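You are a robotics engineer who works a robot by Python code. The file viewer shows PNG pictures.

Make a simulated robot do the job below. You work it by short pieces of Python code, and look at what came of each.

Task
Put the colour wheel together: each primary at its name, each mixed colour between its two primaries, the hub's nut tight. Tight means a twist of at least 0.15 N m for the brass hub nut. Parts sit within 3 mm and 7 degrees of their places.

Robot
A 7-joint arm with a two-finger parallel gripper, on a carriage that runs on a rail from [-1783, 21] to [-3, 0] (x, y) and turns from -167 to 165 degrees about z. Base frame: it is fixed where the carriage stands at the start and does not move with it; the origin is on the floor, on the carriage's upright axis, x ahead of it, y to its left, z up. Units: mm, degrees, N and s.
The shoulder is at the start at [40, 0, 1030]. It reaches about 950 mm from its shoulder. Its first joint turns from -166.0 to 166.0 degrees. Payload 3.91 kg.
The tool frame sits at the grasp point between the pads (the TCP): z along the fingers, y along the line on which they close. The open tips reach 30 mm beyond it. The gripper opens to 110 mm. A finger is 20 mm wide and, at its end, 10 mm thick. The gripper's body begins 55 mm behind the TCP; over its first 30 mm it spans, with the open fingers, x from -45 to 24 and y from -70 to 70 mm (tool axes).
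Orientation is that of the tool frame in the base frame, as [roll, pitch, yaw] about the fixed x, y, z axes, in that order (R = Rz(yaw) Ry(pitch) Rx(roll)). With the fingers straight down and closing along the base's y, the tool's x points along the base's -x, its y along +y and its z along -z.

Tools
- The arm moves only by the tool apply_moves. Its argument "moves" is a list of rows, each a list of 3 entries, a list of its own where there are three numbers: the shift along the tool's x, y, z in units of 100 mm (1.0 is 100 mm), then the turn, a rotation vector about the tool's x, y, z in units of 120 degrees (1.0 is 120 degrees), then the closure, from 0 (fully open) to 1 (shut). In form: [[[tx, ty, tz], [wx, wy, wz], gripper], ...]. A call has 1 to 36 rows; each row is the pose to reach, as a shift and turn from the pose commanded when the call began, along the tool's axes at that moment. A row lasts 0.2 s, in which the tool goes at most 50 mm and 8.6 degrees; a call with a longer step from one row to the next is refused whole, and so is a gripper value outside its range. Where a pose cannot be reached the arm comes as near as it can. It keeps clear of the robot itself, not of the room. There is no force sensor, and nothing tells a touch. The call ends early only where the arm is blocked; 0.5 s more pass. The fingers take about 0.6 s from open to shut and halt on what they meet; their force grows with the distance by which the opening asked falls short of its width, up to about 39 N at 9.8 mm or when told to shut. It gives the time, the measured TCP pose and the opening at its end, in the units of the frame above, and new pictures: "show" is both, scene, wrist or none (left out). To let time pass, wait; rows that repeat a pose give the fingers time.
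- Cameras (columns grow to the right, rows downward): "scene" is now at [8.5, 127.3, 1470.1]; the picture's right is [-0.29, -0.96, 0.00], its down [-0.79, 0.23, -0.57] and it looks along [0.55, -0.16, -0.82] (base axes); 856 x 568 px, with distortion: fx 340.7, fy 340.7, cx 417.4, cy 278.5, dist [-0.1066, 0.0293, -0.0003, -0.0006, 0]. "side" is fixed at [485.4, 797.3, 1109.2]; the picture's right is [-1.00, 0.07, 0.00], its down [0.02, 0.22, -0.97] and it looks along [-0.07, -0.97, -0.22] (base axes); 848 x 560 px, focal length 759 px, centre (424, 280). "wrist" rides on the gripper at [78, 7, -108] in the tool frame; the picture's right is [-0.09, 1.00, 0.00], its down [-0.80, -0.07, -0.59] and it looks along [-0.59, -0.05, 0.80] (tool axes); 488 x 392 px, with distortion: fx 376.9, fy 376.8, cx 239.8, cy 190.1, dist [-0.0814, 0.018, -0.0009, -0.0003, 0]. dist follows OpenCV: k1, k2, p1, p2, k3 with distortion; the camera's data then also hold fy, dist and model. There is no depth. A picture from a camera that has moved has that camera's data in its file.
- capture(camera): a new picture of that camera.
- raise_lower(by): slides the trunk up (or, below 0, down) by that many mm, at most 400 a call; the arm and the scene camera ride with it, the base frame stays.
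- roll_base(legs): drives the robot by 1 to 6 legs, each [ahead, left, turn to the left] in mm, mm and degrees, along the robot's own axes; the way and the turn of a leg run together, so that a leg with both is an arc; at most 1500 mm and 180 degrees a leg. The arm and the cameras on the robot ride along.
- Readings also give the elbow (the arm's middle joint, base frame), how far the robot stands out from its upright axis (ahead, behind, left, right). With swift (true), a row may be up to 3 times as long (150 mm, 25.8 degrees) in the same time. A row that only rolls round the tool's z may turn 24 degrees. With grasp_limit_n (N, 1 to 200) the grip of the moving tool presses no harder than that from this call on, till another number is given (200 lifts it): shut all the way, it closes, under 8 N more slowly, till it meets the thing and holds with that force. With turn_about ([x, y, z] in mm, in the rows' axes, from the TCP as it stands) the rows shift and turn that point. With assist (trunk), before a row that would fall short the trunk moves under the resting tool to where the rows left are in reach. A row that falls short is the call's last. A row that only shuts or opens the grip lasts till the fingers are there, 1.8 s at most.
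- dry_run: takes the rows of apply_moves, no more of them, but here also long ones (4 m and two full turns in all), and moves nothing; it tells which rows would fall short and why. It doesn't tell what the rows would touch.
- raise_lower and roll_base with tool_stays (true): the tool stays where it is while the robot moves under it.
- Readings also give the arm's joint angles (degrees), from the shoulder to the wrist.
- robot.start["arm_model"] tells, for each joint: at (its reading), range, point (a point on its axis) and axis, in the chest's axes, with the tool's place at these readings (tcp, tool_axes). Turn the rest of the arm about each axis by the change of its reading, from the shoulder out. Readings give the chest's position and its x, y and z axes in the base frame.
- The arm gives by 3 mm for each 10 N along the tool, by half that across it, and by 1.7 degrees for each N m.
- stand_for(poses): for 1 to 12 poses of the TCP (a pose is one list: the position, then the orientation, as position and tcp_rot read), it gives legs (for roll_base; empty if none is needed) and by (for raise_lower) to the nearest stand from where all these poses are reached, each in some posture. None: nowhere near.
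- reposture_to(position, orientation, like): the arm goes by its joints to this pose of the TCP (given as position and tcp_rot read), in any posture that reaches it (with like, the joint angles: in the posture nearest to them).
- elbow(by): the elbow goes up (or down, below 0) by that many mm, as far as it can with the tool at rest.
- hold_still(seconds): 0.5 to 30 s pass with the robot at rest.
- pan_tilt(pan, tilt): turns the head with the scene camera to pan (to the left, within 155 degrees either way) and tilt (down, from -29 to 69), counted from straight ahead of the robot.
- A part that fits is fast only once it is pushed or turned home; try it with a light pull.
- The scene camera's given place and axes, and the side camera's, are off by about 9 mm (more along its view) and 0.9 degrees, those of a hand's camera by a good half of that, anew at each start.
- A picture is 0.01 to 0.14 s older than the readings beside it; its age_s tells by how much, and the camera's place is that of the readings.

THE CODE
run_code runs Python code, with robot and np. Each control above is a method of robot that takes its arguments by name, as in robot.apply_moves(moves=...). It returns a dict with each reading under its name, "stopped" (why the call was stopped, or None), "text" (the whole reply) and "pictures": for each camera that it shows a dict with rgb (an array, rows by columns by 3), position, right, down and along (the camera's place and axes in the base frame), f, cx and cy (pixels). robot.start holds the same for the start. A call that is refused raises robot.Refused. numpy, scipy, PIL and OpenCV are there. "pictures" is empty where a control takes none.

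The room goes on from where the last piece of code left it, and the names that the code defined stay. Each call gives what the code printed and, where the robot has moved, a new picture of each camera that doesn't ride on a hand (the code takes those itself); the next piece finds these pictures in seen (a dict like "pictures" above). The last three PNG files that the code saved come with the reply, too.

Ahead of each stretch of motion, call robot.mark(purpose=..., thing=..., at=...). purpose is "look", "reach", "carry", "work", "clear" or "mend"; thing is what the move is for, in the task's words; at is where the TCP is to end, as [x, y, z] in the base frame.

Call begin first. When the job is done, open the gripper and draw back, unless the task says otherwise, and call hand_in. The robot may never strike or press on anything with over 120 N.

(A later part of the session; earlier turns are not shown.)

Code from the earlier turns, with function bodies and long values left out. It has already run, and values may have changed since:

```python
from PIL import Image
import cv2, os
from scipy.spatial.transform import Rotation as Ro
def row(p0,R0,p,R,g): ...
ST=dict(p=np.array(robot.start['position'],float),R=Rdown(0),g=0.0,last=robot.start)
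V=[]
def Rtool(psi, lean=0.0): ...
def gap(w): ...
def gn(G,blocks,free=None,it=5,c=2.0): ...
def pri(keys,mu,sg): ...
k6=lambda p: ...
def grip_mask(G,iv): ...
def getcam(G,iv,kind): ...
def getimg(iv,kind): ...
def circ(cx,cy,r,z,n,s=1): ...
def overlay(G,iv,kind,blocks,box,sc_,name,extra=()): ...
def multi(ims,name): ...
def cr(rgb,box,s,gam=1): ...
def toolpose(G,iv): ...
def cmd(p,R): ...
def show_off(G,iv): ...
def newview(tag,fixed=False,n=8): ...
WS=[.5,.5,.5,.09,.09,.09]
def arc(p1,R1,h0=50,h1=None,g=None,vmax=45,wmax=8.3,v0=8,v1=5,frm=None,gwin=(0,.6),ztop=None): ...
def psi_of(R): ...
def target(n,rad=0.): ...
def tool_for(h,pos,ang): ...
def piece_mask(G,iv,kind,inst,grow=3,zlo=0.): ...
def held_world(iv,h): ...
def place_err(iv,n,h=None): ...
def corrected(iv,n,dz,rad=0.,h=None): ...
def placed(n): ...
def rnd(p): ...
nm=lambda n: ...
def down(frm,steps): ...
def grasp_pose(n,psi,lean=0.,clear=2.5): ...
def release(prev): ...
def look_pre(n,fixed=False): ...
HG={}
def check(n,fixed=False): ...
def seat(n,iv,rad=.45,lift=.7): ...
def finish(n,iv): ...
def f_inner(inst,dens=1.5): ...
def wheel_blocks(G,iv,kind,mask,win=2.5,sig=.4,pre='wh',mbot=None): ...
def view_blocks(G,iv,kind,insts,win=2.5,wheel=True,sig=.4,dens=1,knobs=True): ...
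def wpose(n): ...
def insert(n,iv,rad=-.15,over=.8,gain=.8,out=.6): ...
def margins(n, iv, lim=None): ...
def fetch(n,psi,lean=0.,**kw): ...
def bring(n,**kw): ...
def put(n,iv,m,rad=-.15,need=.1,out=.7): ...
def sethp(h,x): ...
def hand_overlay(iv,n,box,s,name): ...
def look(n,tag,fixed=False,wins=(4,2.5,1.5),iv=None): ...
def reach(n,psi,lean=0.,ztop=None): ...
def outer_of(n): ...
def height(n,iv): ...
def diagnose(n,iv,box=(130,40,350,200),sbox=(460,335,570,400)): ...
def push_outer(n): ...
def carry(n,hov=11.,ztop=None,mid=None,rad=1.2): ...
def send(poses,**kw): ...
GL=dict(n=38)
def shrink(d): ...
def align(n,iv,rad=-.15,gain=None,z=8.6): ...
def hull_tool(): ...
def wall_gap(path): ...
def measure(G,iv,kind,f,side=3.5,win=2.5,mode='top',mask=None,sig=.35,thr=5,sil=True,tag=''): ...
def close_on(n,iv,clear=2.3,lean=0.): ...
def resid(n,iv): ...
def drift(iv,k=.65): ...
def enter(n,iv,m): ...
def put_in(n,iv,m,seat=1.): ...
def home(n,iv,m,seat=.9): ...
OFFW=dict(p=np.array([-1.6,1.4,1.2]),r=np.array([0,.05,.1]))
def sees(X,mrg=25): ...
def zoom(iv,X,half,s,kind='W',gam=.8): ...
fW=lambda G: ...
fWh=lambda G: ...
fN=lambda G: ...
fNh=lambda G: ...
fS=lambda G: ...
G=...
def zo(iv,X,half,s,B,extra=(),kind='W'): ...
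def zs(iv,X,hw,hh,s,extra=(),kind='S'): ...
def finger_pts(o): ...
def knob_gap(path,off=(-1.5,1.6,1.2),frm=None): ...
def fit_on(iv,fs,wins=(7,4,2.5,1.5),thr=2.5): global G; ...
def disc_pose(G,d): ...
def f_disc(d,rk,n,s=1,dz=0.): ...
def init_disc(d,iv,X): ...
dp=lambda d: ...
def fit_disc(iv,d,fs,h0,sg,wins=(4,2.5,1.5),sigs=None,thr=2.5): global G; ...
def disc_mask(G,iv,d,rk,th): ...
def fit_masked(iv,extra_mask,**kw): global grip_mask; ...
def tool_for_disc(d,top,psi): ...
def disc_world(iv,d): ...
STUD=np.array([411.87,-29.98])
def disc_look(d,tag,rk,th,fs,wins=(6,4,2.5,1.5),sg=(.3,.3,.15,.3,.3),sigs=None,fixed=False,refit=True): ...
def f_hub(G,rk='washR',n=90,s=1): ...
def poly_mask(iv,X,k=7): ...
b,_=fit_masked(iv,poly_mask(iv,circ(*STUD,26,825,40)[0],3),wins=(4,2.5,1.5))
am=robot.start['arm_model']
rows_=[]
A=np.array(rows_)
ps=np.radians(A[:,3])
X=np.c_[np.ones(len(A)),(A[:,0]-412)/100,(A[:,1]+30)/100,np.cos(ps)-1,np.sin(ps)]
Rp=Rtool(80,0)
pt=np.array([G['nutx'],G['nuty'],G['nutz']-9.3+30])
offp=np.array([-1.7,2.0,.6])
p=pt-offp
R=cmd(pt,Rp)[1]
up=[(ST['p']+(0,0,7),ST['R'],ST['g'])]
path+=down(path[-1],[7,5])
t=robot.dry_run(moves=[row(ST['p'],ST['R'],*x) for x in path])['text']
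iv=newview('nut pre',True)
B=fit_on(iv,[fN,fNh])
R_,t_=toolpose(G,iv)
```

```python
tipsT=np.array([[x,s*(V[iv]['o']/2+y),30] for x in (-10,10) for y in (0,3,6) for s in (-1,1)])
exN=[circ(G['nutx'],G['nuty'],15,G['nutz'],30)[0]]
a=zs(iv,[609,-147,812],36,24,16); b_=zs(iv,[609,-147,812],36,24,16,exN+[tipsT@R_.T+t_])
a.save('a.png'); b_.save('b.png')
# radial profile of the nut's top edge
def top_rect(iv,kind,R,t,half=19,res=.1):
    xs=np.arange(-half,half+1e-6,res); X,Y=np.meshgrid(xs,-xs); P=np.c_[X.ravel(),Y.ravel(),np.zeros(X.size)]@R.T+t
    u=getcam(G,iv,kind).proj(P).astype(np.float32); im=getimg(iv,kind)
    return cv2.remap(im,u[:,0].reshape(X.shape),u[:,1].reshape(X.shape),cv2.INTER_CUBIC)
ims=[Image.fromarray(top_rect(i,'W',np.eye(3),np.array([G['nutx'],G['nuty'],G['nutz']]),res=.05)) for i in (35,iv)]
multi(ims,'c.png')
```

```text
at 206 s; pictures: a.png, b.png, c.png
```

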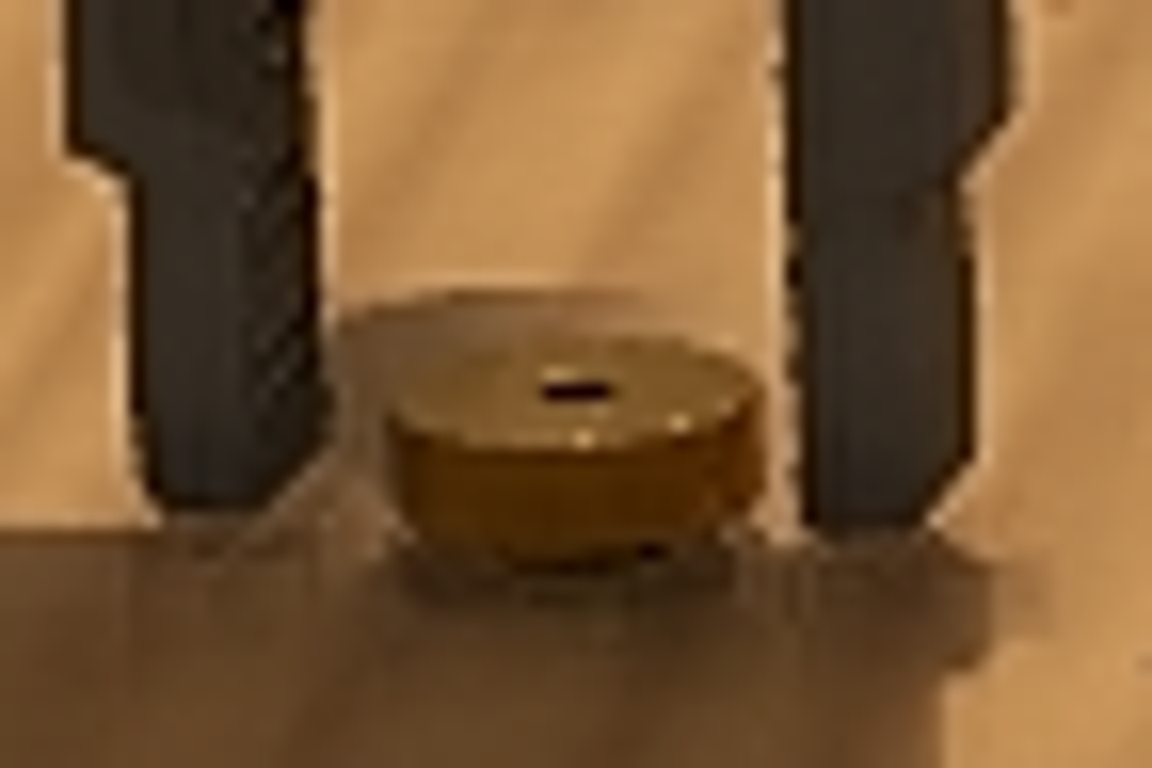

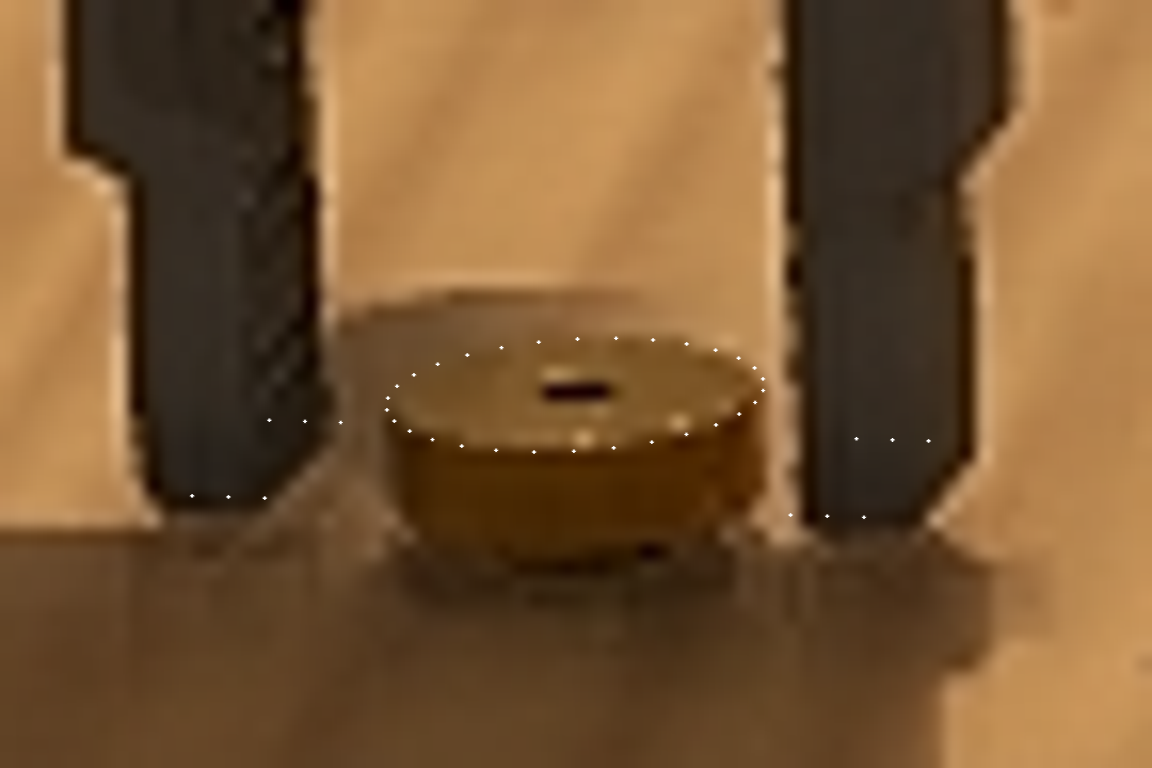

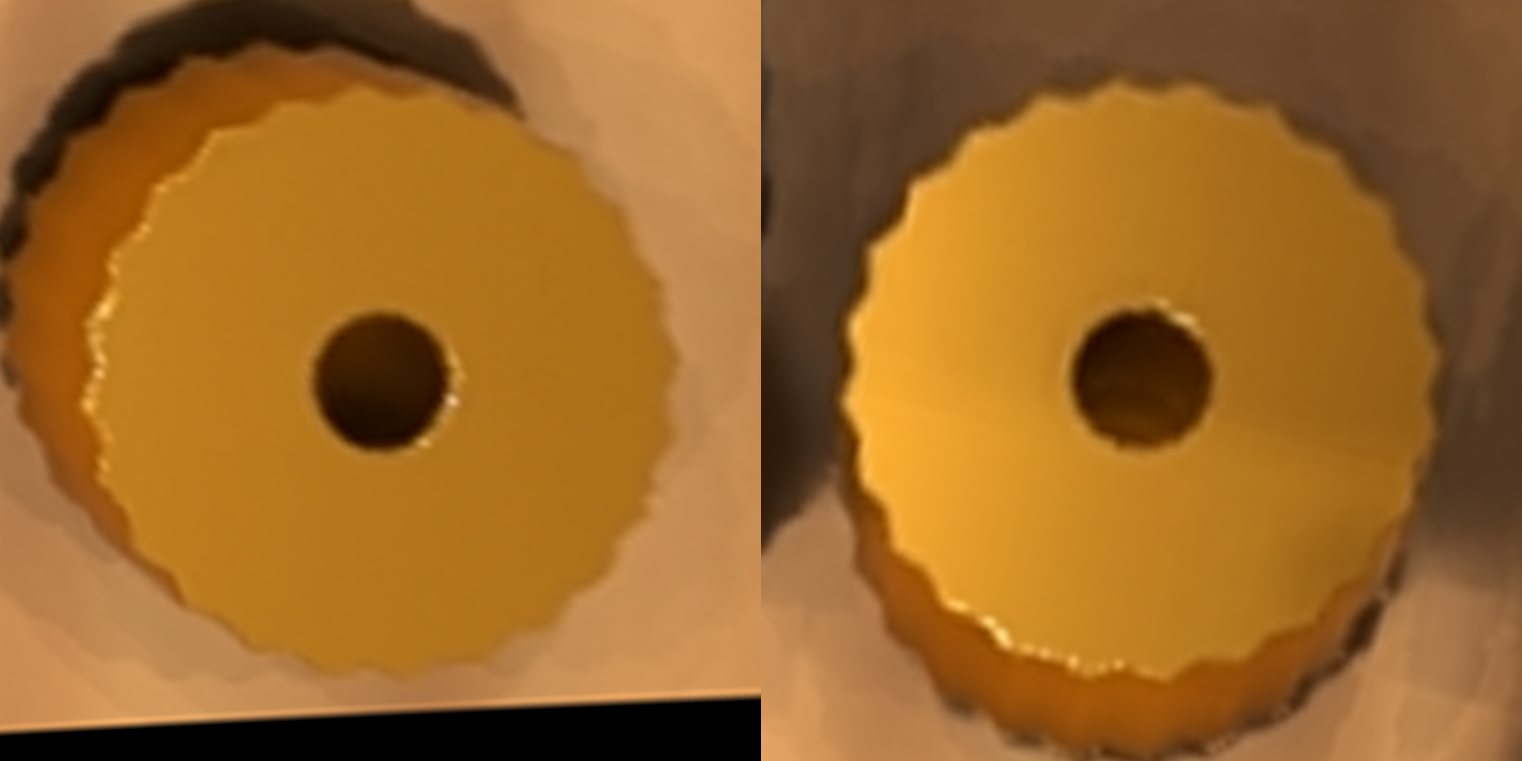

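```python
GL['n']=15
send([(ST['p'],ST['R'],1.)])
iv0=iv; iv=newview('nut grip',True)
# knurl model: 24 teeth
G.update(nutA=.3,nutt=0.,nht=0.)
def knurl(R0,A,ph,n=192):
    a=np.arange(n)*2*np.pi/n; r=R0+A*np.cos(24*(a-np.radians(ph))); N=np.c_[np.cos(a),np.sin(a),np.zeros(n)]; return N*r[:,None],N
def fNk(G):
    P,N=knurl(G['nutR'],G['nutA'],G['nutt']); return P+[G['nutx'],G['nuty'],G['nutz']],N
def best_phase(mk,key):
    b=mk(); e=[]
    for ph in np.arange(0,15,.5):
        g=dict(G); g[key]=ph; r=b(g); e.append(np.log1p((r/2)**2).sum())
    G[key]=float(np.argmin(e)*.5); return e
best_phase(lambda:measure(G,iv0,'W',fN192:=fNk,win=2,mode='any',mask=grip_mask(G,iv0),thr=2.5),'nutt'); print(G['nutt'])
Gs=dict(G)
def tz(G): return np.array([(toolpose(G,iv0)[1][2]-834.3)/.35])
tz.plain=True
for win in (2,1.5):
    B=[]
    for i in (35,iv0): B+=[measure(G,i,'W',fNk,win=win,mode='any',mask=grip_mask(G,i),thr=2.5,sig=.7),measure(G,i,'W',fNh,win=win,mode='any',mask=grip_mask(G,i),sig=.5)]
    G,sd=gn(G,B+[tz,pri(k6('w%d_'%iv0),0,WS),pri(['nutz'],[812.1],[.2])],free=lambda k:k.startswith(('nut','w%d_'%iv0)))
print({k:round(G[k],2) for k in sd},[np.sqrt(np.mean((b(G)/b.W)**2)).round(2) for b in B]); show_off(G,iv0)
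init_disc('nh',iv0,[G['nutx'],G['nuty'],G['nutz']]); h0=dp('nh'); print('before closing',h0); h0[1]=.05; G['nhy']=.05
def fNH(G):
    R,t=disc_pose(G,'nh'); P,N=knurl(G['nutR'],G['nutA'],G['nht']); return P@R.T+t,N@R.T
fNs=[fNH,f_disc('nh','nutr',24,-1)]
def fit_nut(iv,h0,sg,wins=(3,2,1.5)):
    global G
    ks=['nh'+a for a in 'xyzab']; m=grip_mask(G,iv)
    for j,win in enumerate(wins):
        if j==1: best_phase(lambda:measure(G,iv,'H',fNH,win=win,mode='any',mask=m,thr=2.5),'nht')
        B=[measure(G,iv,'H',f,win=win,mode='any',mask=m,thr=2.5,sig=s) for f,s in zip(fNs,(.6,.4))]; B=[b for b in B if b]
        G,sd_=gn(G,B+[pri(ks,h0,sg)],free=lambda k:k in ks or (k=='nht' and j>0),it=4)
    print('nut in hand',dp('nh'),'phase %.2f+-%.2f'%(G['nht']%15,sd_['nht']),'sd',np.array([sd_[k] for k in ks]),[(len(b.W),float(np.sqrt(np.mean((b(G)/b.W)**2)).round(2))) for b in B]); return B
B=fit_nut(iv,h0,[.5,.3,.2,.3,.3]); HG['nut']=dp('nh')
overlay(G,iv,'W',B,(160,60,330,200),8,'a.png')
```

```text
t 207.5 at [ 611.5 -148.   833.8] err [0.56 1.56 1.59] [0.2  0.07 0.25] open 28.2 q [13.2, 35.4, -1.9, 81.3, 1.4, 63.3, -95.6] chest [0.1, 0.1, 879.2] 
4.5
{'nutA': 0.23, 'nutR': 14.63, 'nutr': 3.41, 'nutt': 4.36, 'nutx': 609.29, 'nuty': -147.65, 'nutz': 812.08, 'w116_0': 0.48, 'w116_1': 0.32, 'w116_2': -1.03, 'w116_3': -0.04, 'w116_4': 0.06, 'w116_5': 0.02} [np.float64(0.36), np.float64(0.14), np.float64(0.3), np.float64(0.15)]
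view 116 tool [ 610.81 -148.13  834.9 ] | vs reading [-0.79 -0.03  1.2 ] [-0.01  0.1   0.01] | vs cmd [-0.13  1.43  2.69] [0.19 0.16 0.26]
before closing [  0.15   1.54 -22.82  -0.09   0.18]
nut in hand [  0.25   0.08 -22.9   -0.36   0.21] phase 0.38+-0.39 sd [0.1  0.04 0.17 0.25 0.21] [(109, 0.27), (24, 0.13)]
at 208 s; pictures: scene, side, a.png
```

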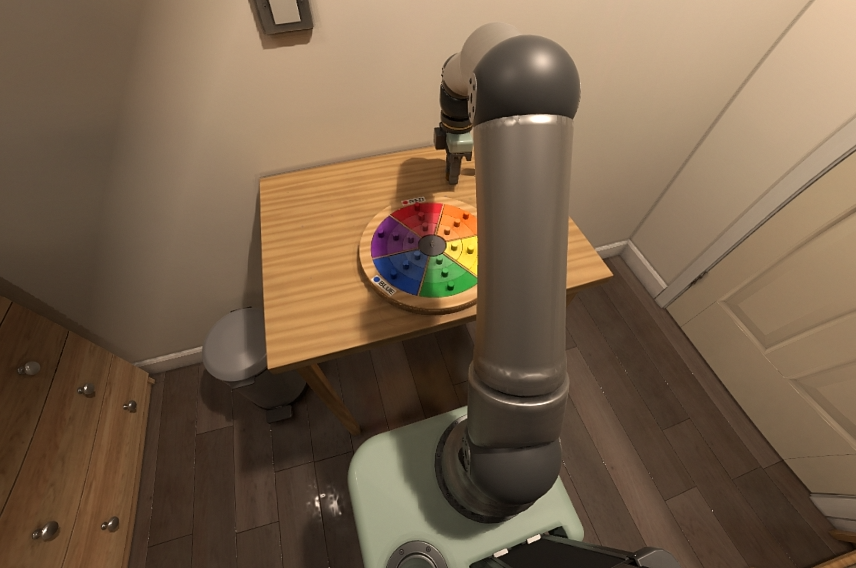

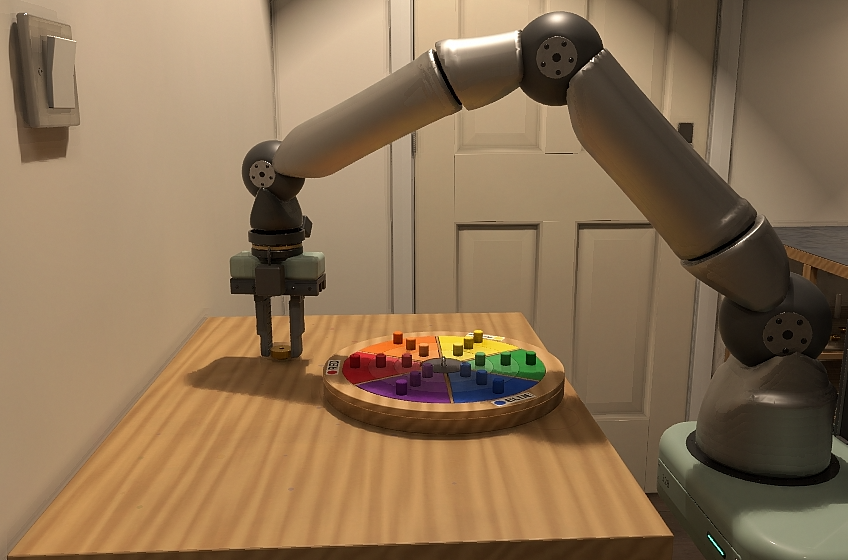

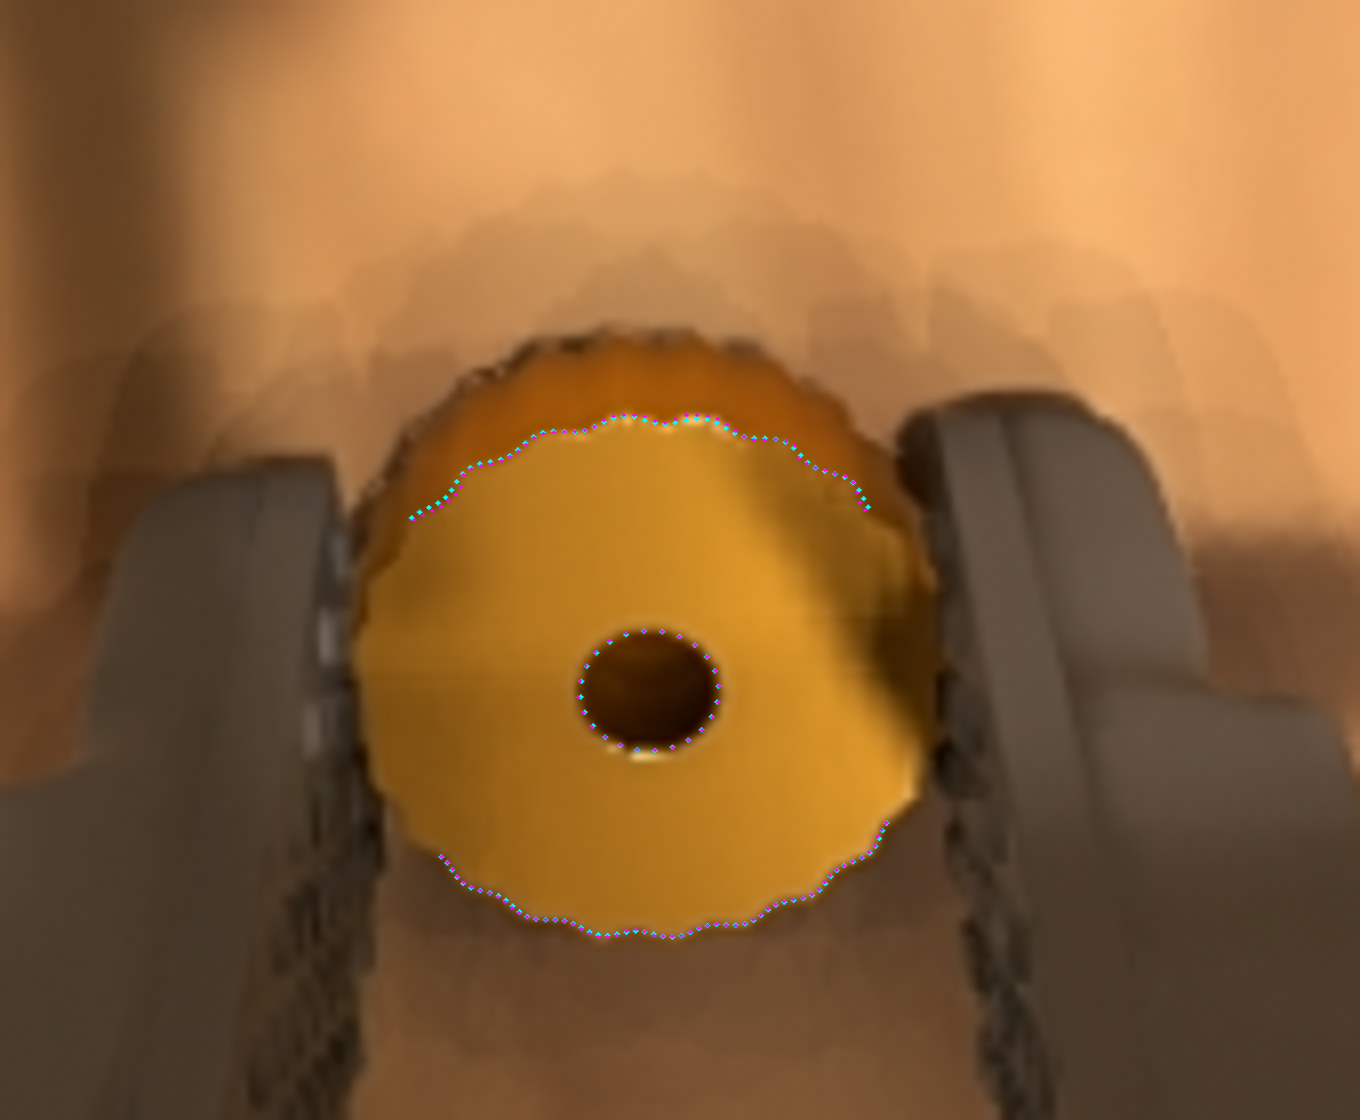

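```python
G['nha']=-.15; G['nhb']=.2
pt,Rt=tool_for_disc('nh',[*STUD,851.3],161); print(pt,psi_of(Rt))
offp=np.array([-1.5,2.1,.9]); p,R=pt-offp,Ro.from_rotvec(-OFFW['r'],degrees=True).as_matrix()@Rt
path=arc(p+(0,0,8),R,ztop=908,v1=6); path+=down(path[-1],[5,3])
print(wall_gap(path),[float(x) for x in knob_gap(path[2:],frm=path[1])])
for x in path: print(x[0].round(1),round(psi_of(x[1]),1))
t=robot.dry_run(moves=[row(ST['p'],ST['R'],*x) for x in path])['text']; print(t)
assert 'every row' in t
robot.mark(purpose='carry',thing='brass hub nut',at=rnd(pt-(0,0,6))); send(path)
NH=12.7
def nut_look(tag,wins=(6,4,2.5,1.5),sg=(.4,.2,.4,.5,.5),fixed=True):
    iv=newview(tag,fixed); b,sd_=fit_masked(iv,disc_mask(G,iv,'nh','nutR',9)|poly_mask(iv,circ(*STUD,25.8,825,40)[0],3),wins=wins); show_off(G,iv)
    B=fit_nut(iv,dp('nh'),sg)
    R,t=disc_world(iv,'nh'); bot=t-R[:,2]*NH; ps=psi_of(toolpose(G,iv)[0])
    print('top',t.round(2),'bottom-stud',(bot[:2]-STUD).round(2),'bottom z',bot[2].round(2),'tilt',np.degrees(R[:2,2]).round(2),'psi',round(ps,2),'world phase %.2f'%((ps+G['nht'])%15))
    overlay(G,iv,'W',b+B,(0,0,488,260),3,'a.png',[fS(G)[0]]); V[iv]['nut']=dict(t=t,psi=ps,ph=G['nht']%15,h=dp('nh')); return iv
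iv=nut_look('nut hover')
zs(iv,[412,-30,836],40,28,14).save('b.png')
```

```text
[412.23 -29.95 874.2 ] 161.00026179986963
max x 684, above z 1060: 650 [107.3, 90.1, 75.3, 60.9, 50.8, 43.7, 39.6, 36.5, 33.9, 31.4, 26.1, 23.7, 22.8]
[ 610.8 -149.5  846.7] 80.0
[ 606.2 -146.7  873.4] 81.9
[ 586.7 -135.1  892. ] 89.9
[ 566.5 -123.1  898.6] 98.2
[ 546.3 -111.   902.1] 106.5
[526.1 -99.  904. ] 114.8
[505.9 -86.9 905. ] 123.1
[485.7 -74.9 905.3] 131.4
[465.5 -62.9 904.8] 139.7
[445.3 -50.8 903.3] 148.0
[426.1 -39.4 899.5] 155.8
[414.7 -32.6 890.7] 160.5
[413.7 -32.1 881.3] 160.9
[413.7 -32.1 876.3] 160.9
[413.7 -32.1 873.3] 160.9
every row is in reach
t 211.0 at [411.3 -29.8 874.4] err [-2.43  2.25  1.1 ] [ 0.08  0.13 -0.1 ] open 28.2 q [17.1, 3.4, 13.1, 122.0, -1.1, 55.0, -164.2] chest [0.1, 0.1, 879.2] 
view 118 tool [412.8  -29.49 874.06] | vs reading [ 1.5   0.31 -0.34] [-0.12 -0.13 -0.01] | vs cmd [-0.92  2.57  0.76] [-0.04 -0.   -0.11]
nut in hand [  0.36   0.07 -23.07  -0.31   0.38] phase 0.49+-0.38 sd [0.16 0.04 0.28 0.33 0.3 ] [(109, 0.12), (16, 0.39)]
top [412.36 -29.48 850.99] bottom-stud [0.55 0.51] bottom z 838.3 tilt [-0.28 -0.05] psi 160.79 world phase 11.28
at 211 s; pictures: scene, side, a.png, t.png, b.png
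```

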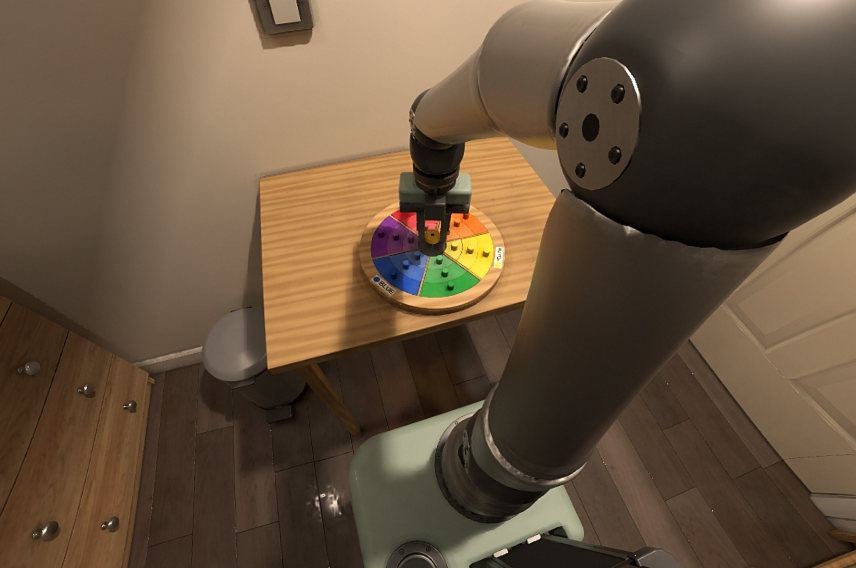

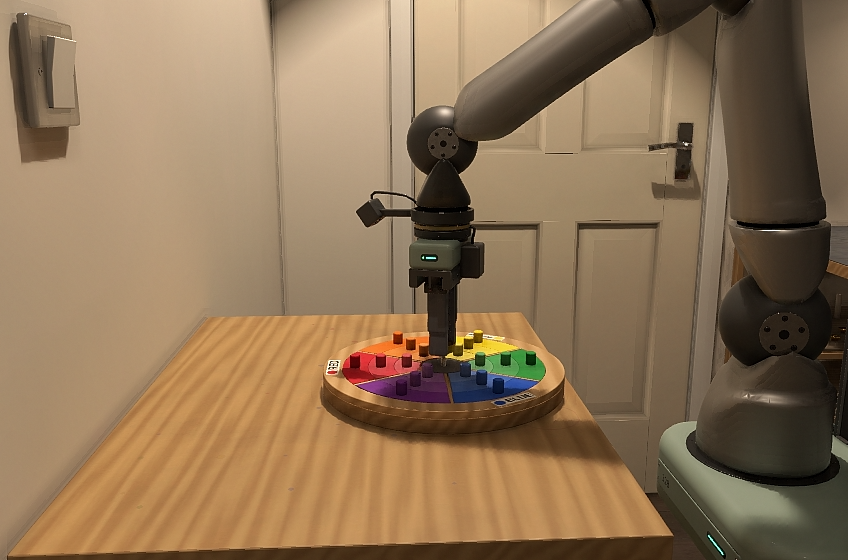

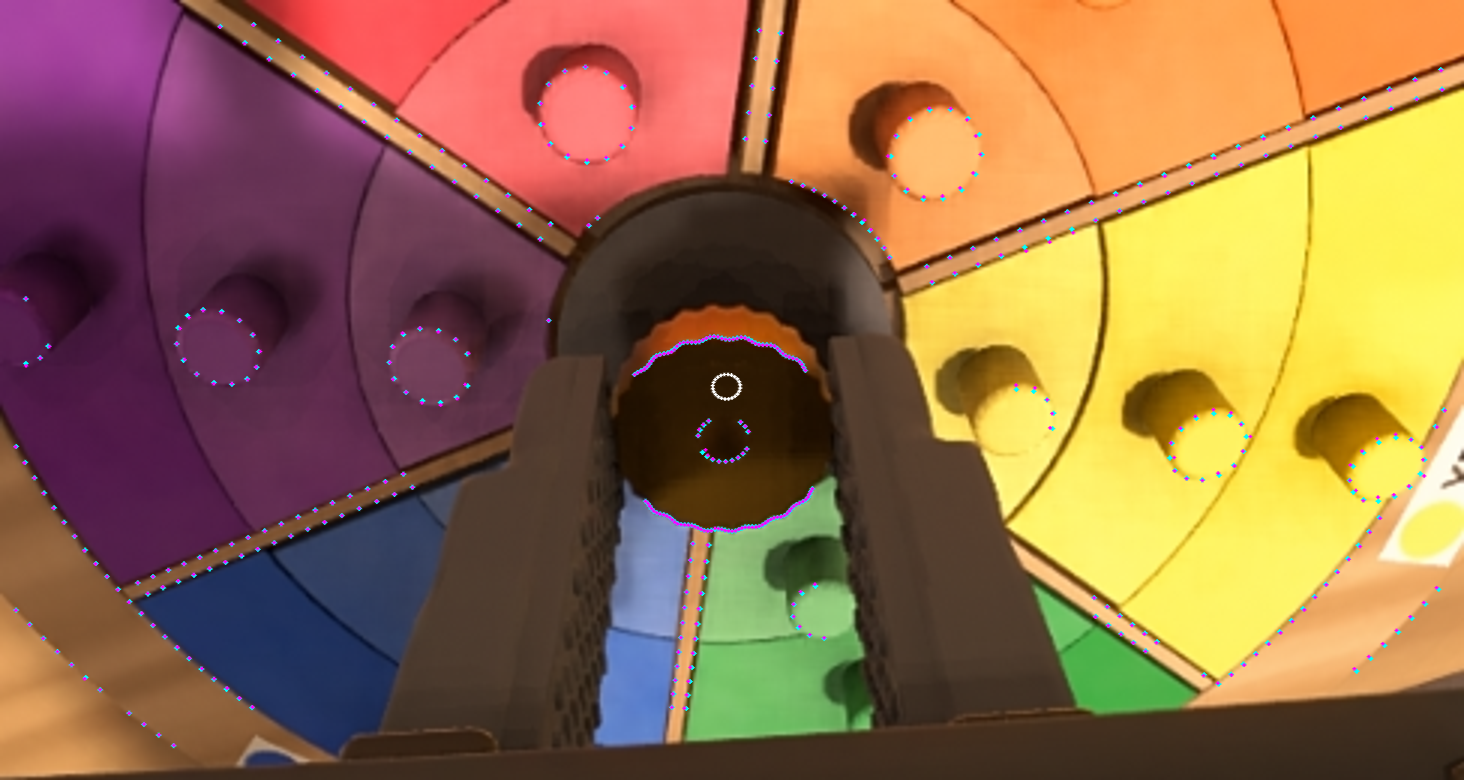

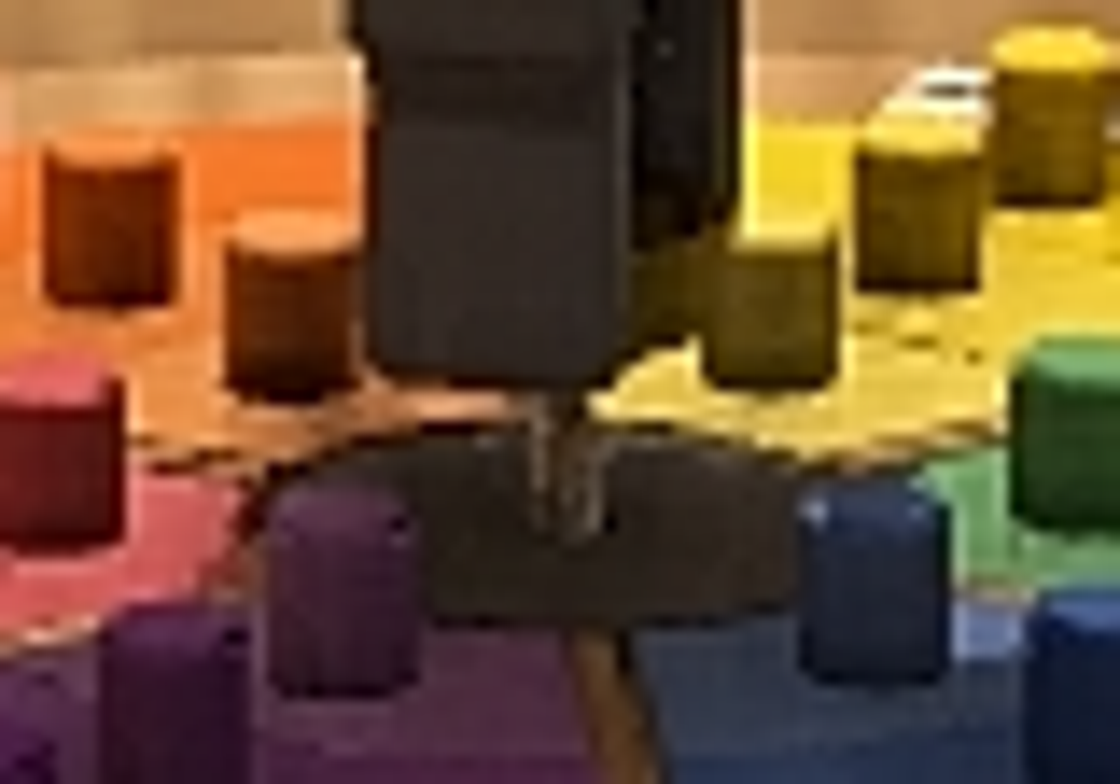

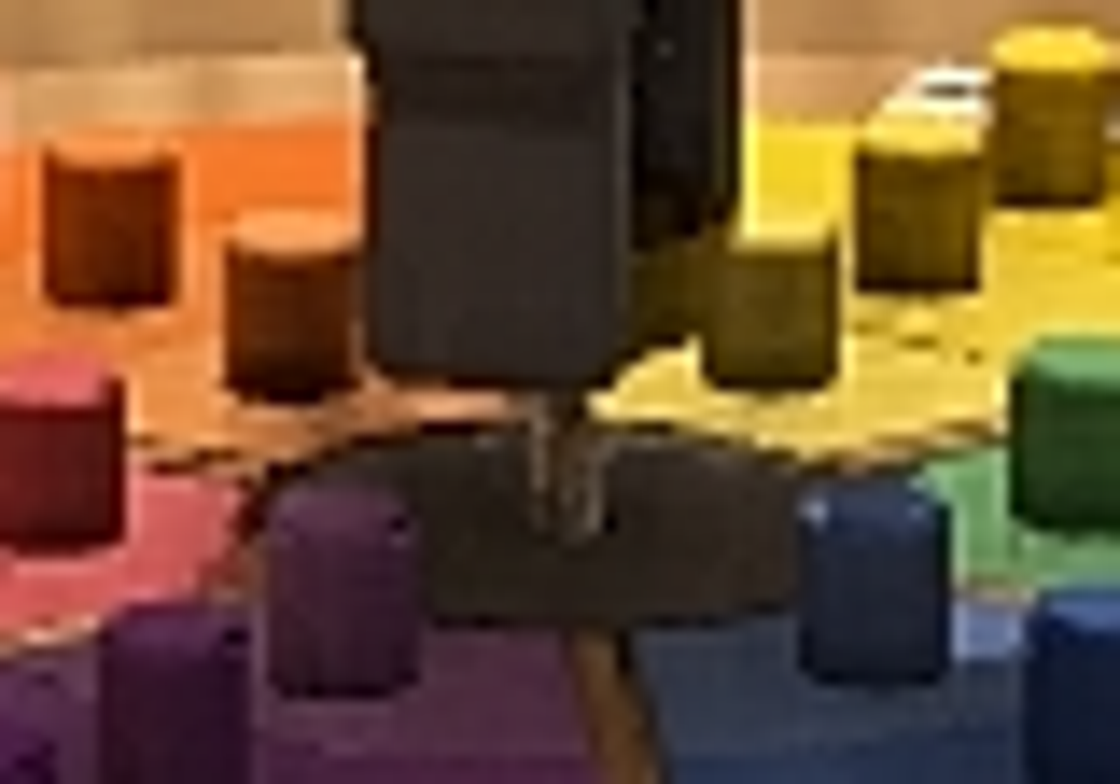

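```python
p0=ST['p'].copy(); R=ST['R']; d=np.array([-.3,-.25])
send([(p0+[*d,-2.],R,1.),(p0+[*d,-4.5],R,1.),(p0+[*d,-6.8],R,1.)])
iv=nut_look('nut on',wins=(4,2.5,1.5),sg=(.5,.2,.8,1.,1.5))
```

```text
t 212.3 at [411.1 -30.3 866.7] err [-2.33  2.    0.2 ] [ 0.08  0.13 -0.1 ] open 27.3 q [17.1, 3.9, 13.0, 122.9, -1.2, 53.6, -164.2] chest [0.1, 0.1, 879.2] 
view 119 tool [411.91 -30.56 866.25] | vs reading [ 0.81 -0.26 -0.45] [-0.07 -0.12 -0.03] | vs cmd [-1.52  1.75 -0.25] [ 0.01  0.01 -0.13]
nut in hand [ -0.05   0.01 -22.64   0.    -3.97] phase 8.82+-0.38 sd [0.26 0.04 0.47 0.5  0.56] [(104, 0.45), (22, 0.42)]
top [411.88 -30.61 843.61] bottom-stud [-0.87 -0.35] bottom z 830.94 tilt [ 3.94 -1.24] psi 160.77 world phase 4.59
at 212 s; pictures: scene, side, a.png
```

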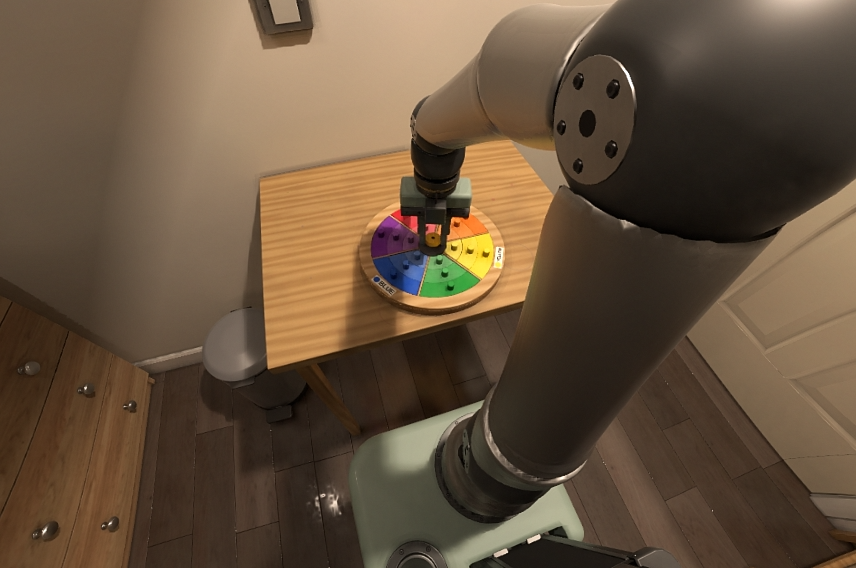

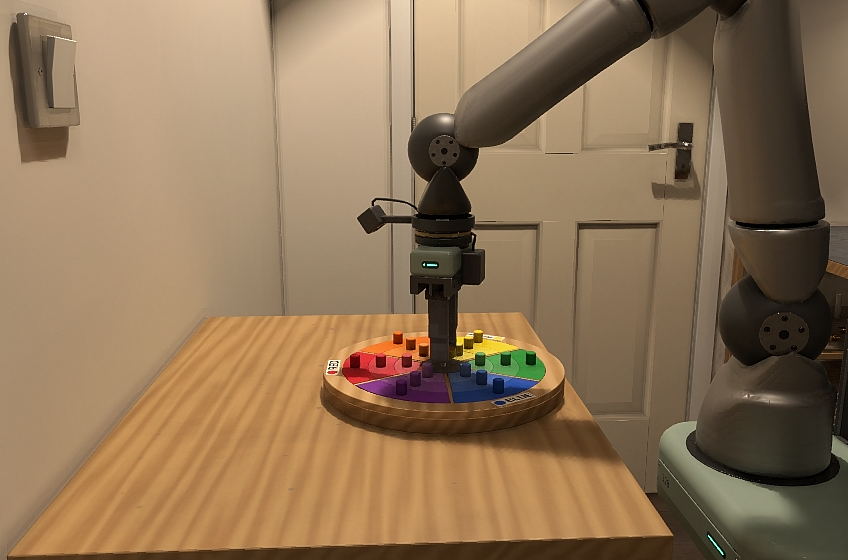

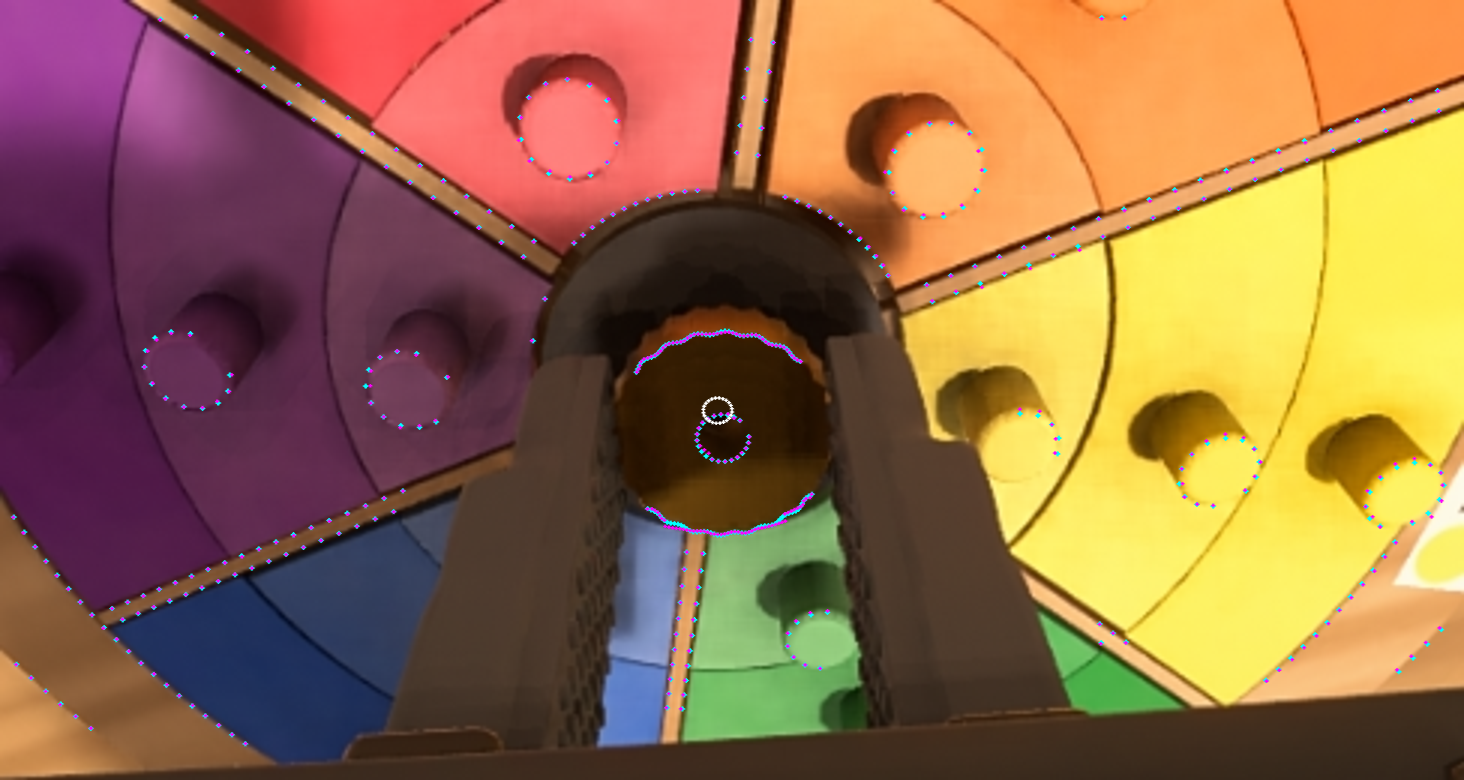

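```python
multi([cr(getimg(i,'W'),(190,90,295,190),8,.55) for i in (118,119)],'a.png')
h=dp('nh')
B=fit_nut(iv,h,[1,.3,.6,3,5]); 
R_,t_=disc_pose(G,'nh'); ex=[knurl(G['nutR'],G['nutA'],G['nht'])[0]@R_.T+t_-R_[:,2]*9]
overlay(G,iv,'H',B,(190,90,295,190),10,'b.png',ex)
multi([zs(i,[412,-30,836],30,24,14) for i in (118,119)]+[zs(119,[412,-30,840],16,16,20,kind='C')],'c.png')
```

```text
nut in hand [ -0.02   0.03 -22.69   0.82  -4.3 ] phase 8.58+-0.38 sd [0.26 0.04 0.47 0.57 0.59] [(104, 0.51), (22, 0.41)]
at 212 s; pictures: a.png, b.png, t.png
```

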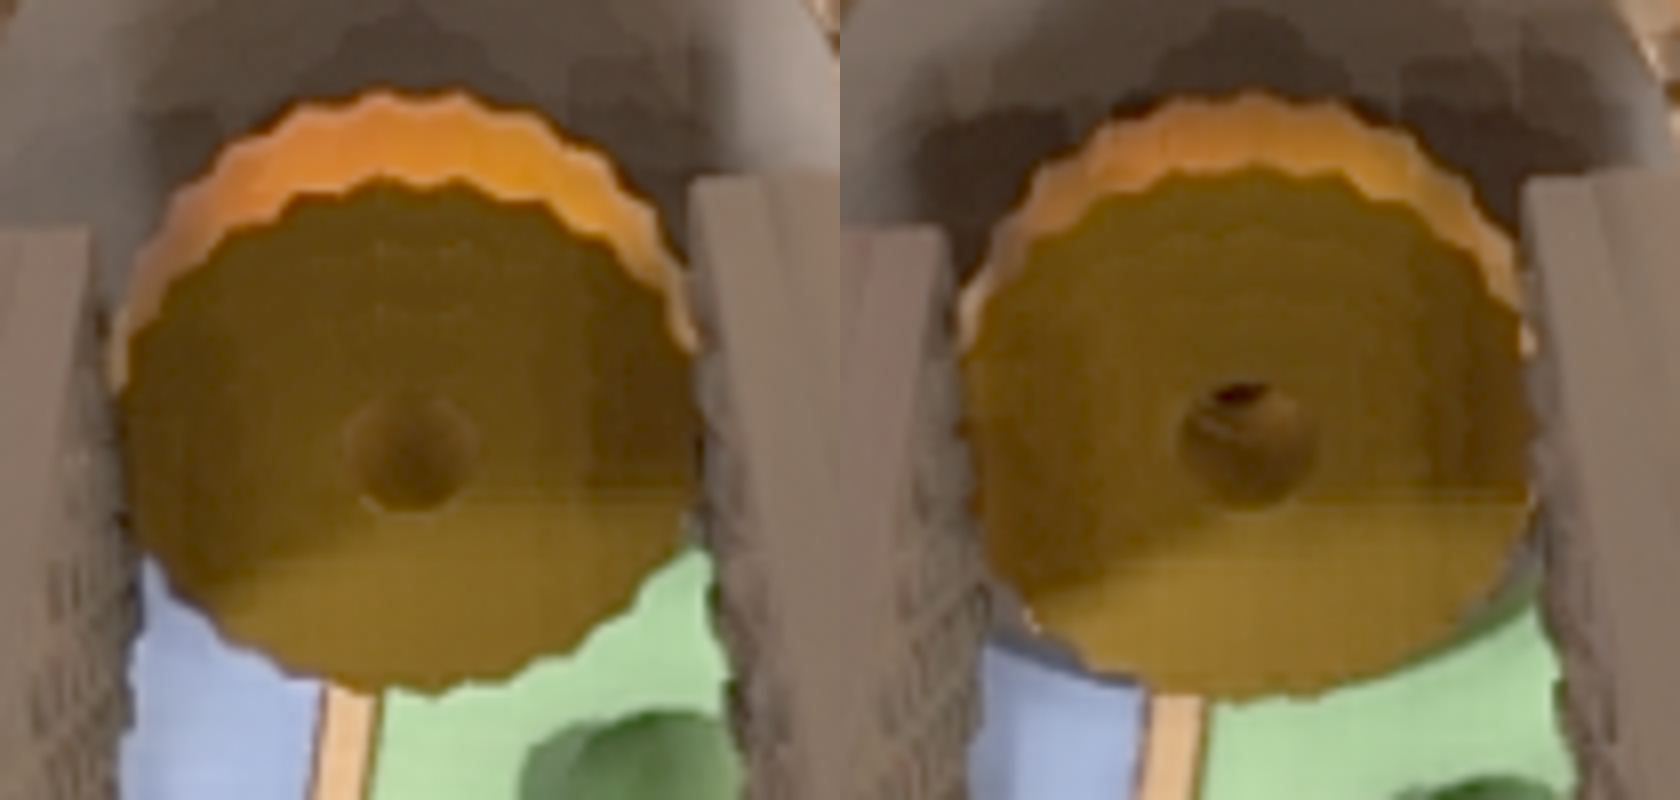

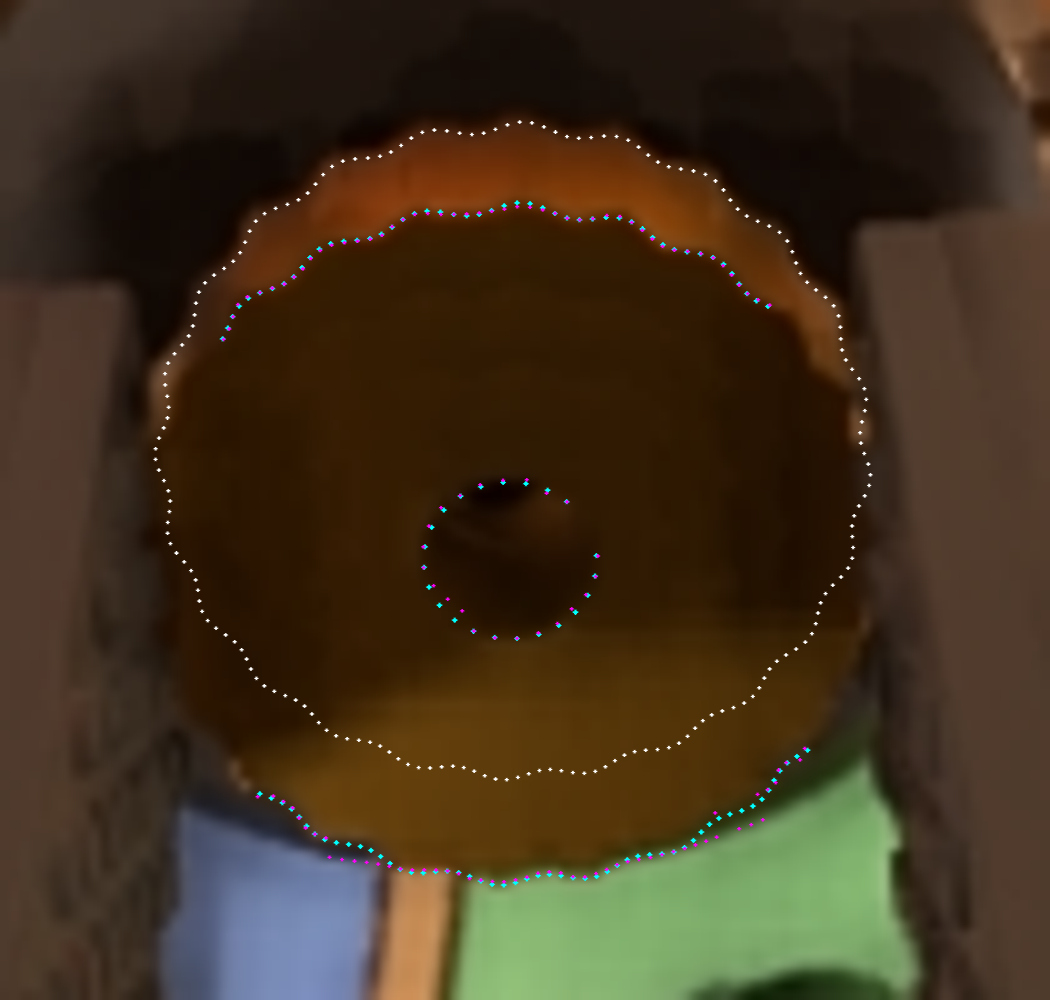

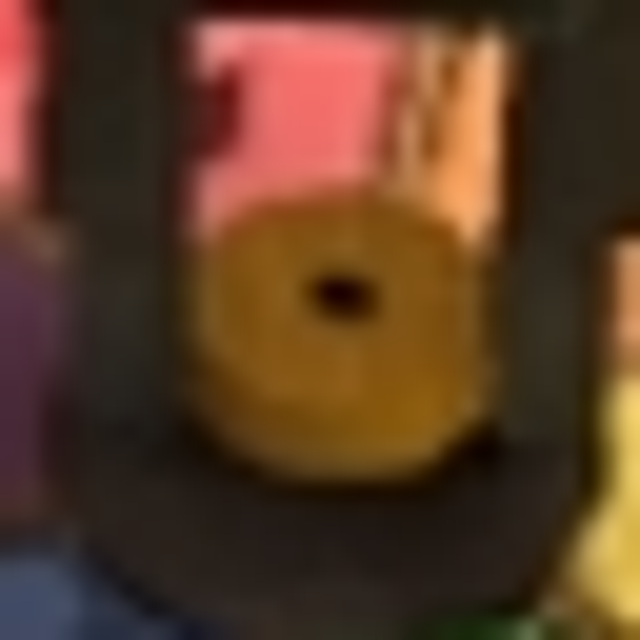

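```python
robot.mark(purpose='mend',thing='brass hub nut',at=rnd(ST['p']+(-1.5,1.8,0)))
send([(ST['p'],ST['R'],gap(37))])
G['nha']=0.; G['nhb']=0.; G['nhz']=-23.5
iv=nut_look('nut free',wins=(4,2.5,1.5),sg=(1,1,2,3,4))
multi([cr(getimg(i,'W'),(190,90,295,190),8,.55) for i in (119,iv)],'b.png')
```

```text
t 212.9 at [411.2 -30.3 867.2] err [-2.23  2.    0.7 ] [ 0.05  0.03 -0.1 ] open 37.3 q [17.1, 3.9, 13.0, 122.8, -1.2, 53.7, -164.3] chest [0.1, 0.1, 879.2] 
view 120 tool [411.99 -30.54 866.77] | vs reading [ 0.79 -0.24 -0.43] [-0.07 -0.05 -0.02] | vs cmd [-1.44  1.77  0.27] [-0.02 -0.01 -0.12]
nut in hand [  1.64  -0.57 -26.53   1.86  -4.34] phase 8.96+-0.30 sd [0.17 0.03 0.31 0.48 0.46] [(183, 0.66), (24, 0.69)]
top [410.55 -29.51 840.24] bottom-stud [-2.4   0.38] bottom z 827.59 tilt [4.88 0.43] psi 160.78 world phase 4.74
at 213 s; pictures: scene, side, a.png, b.png
```

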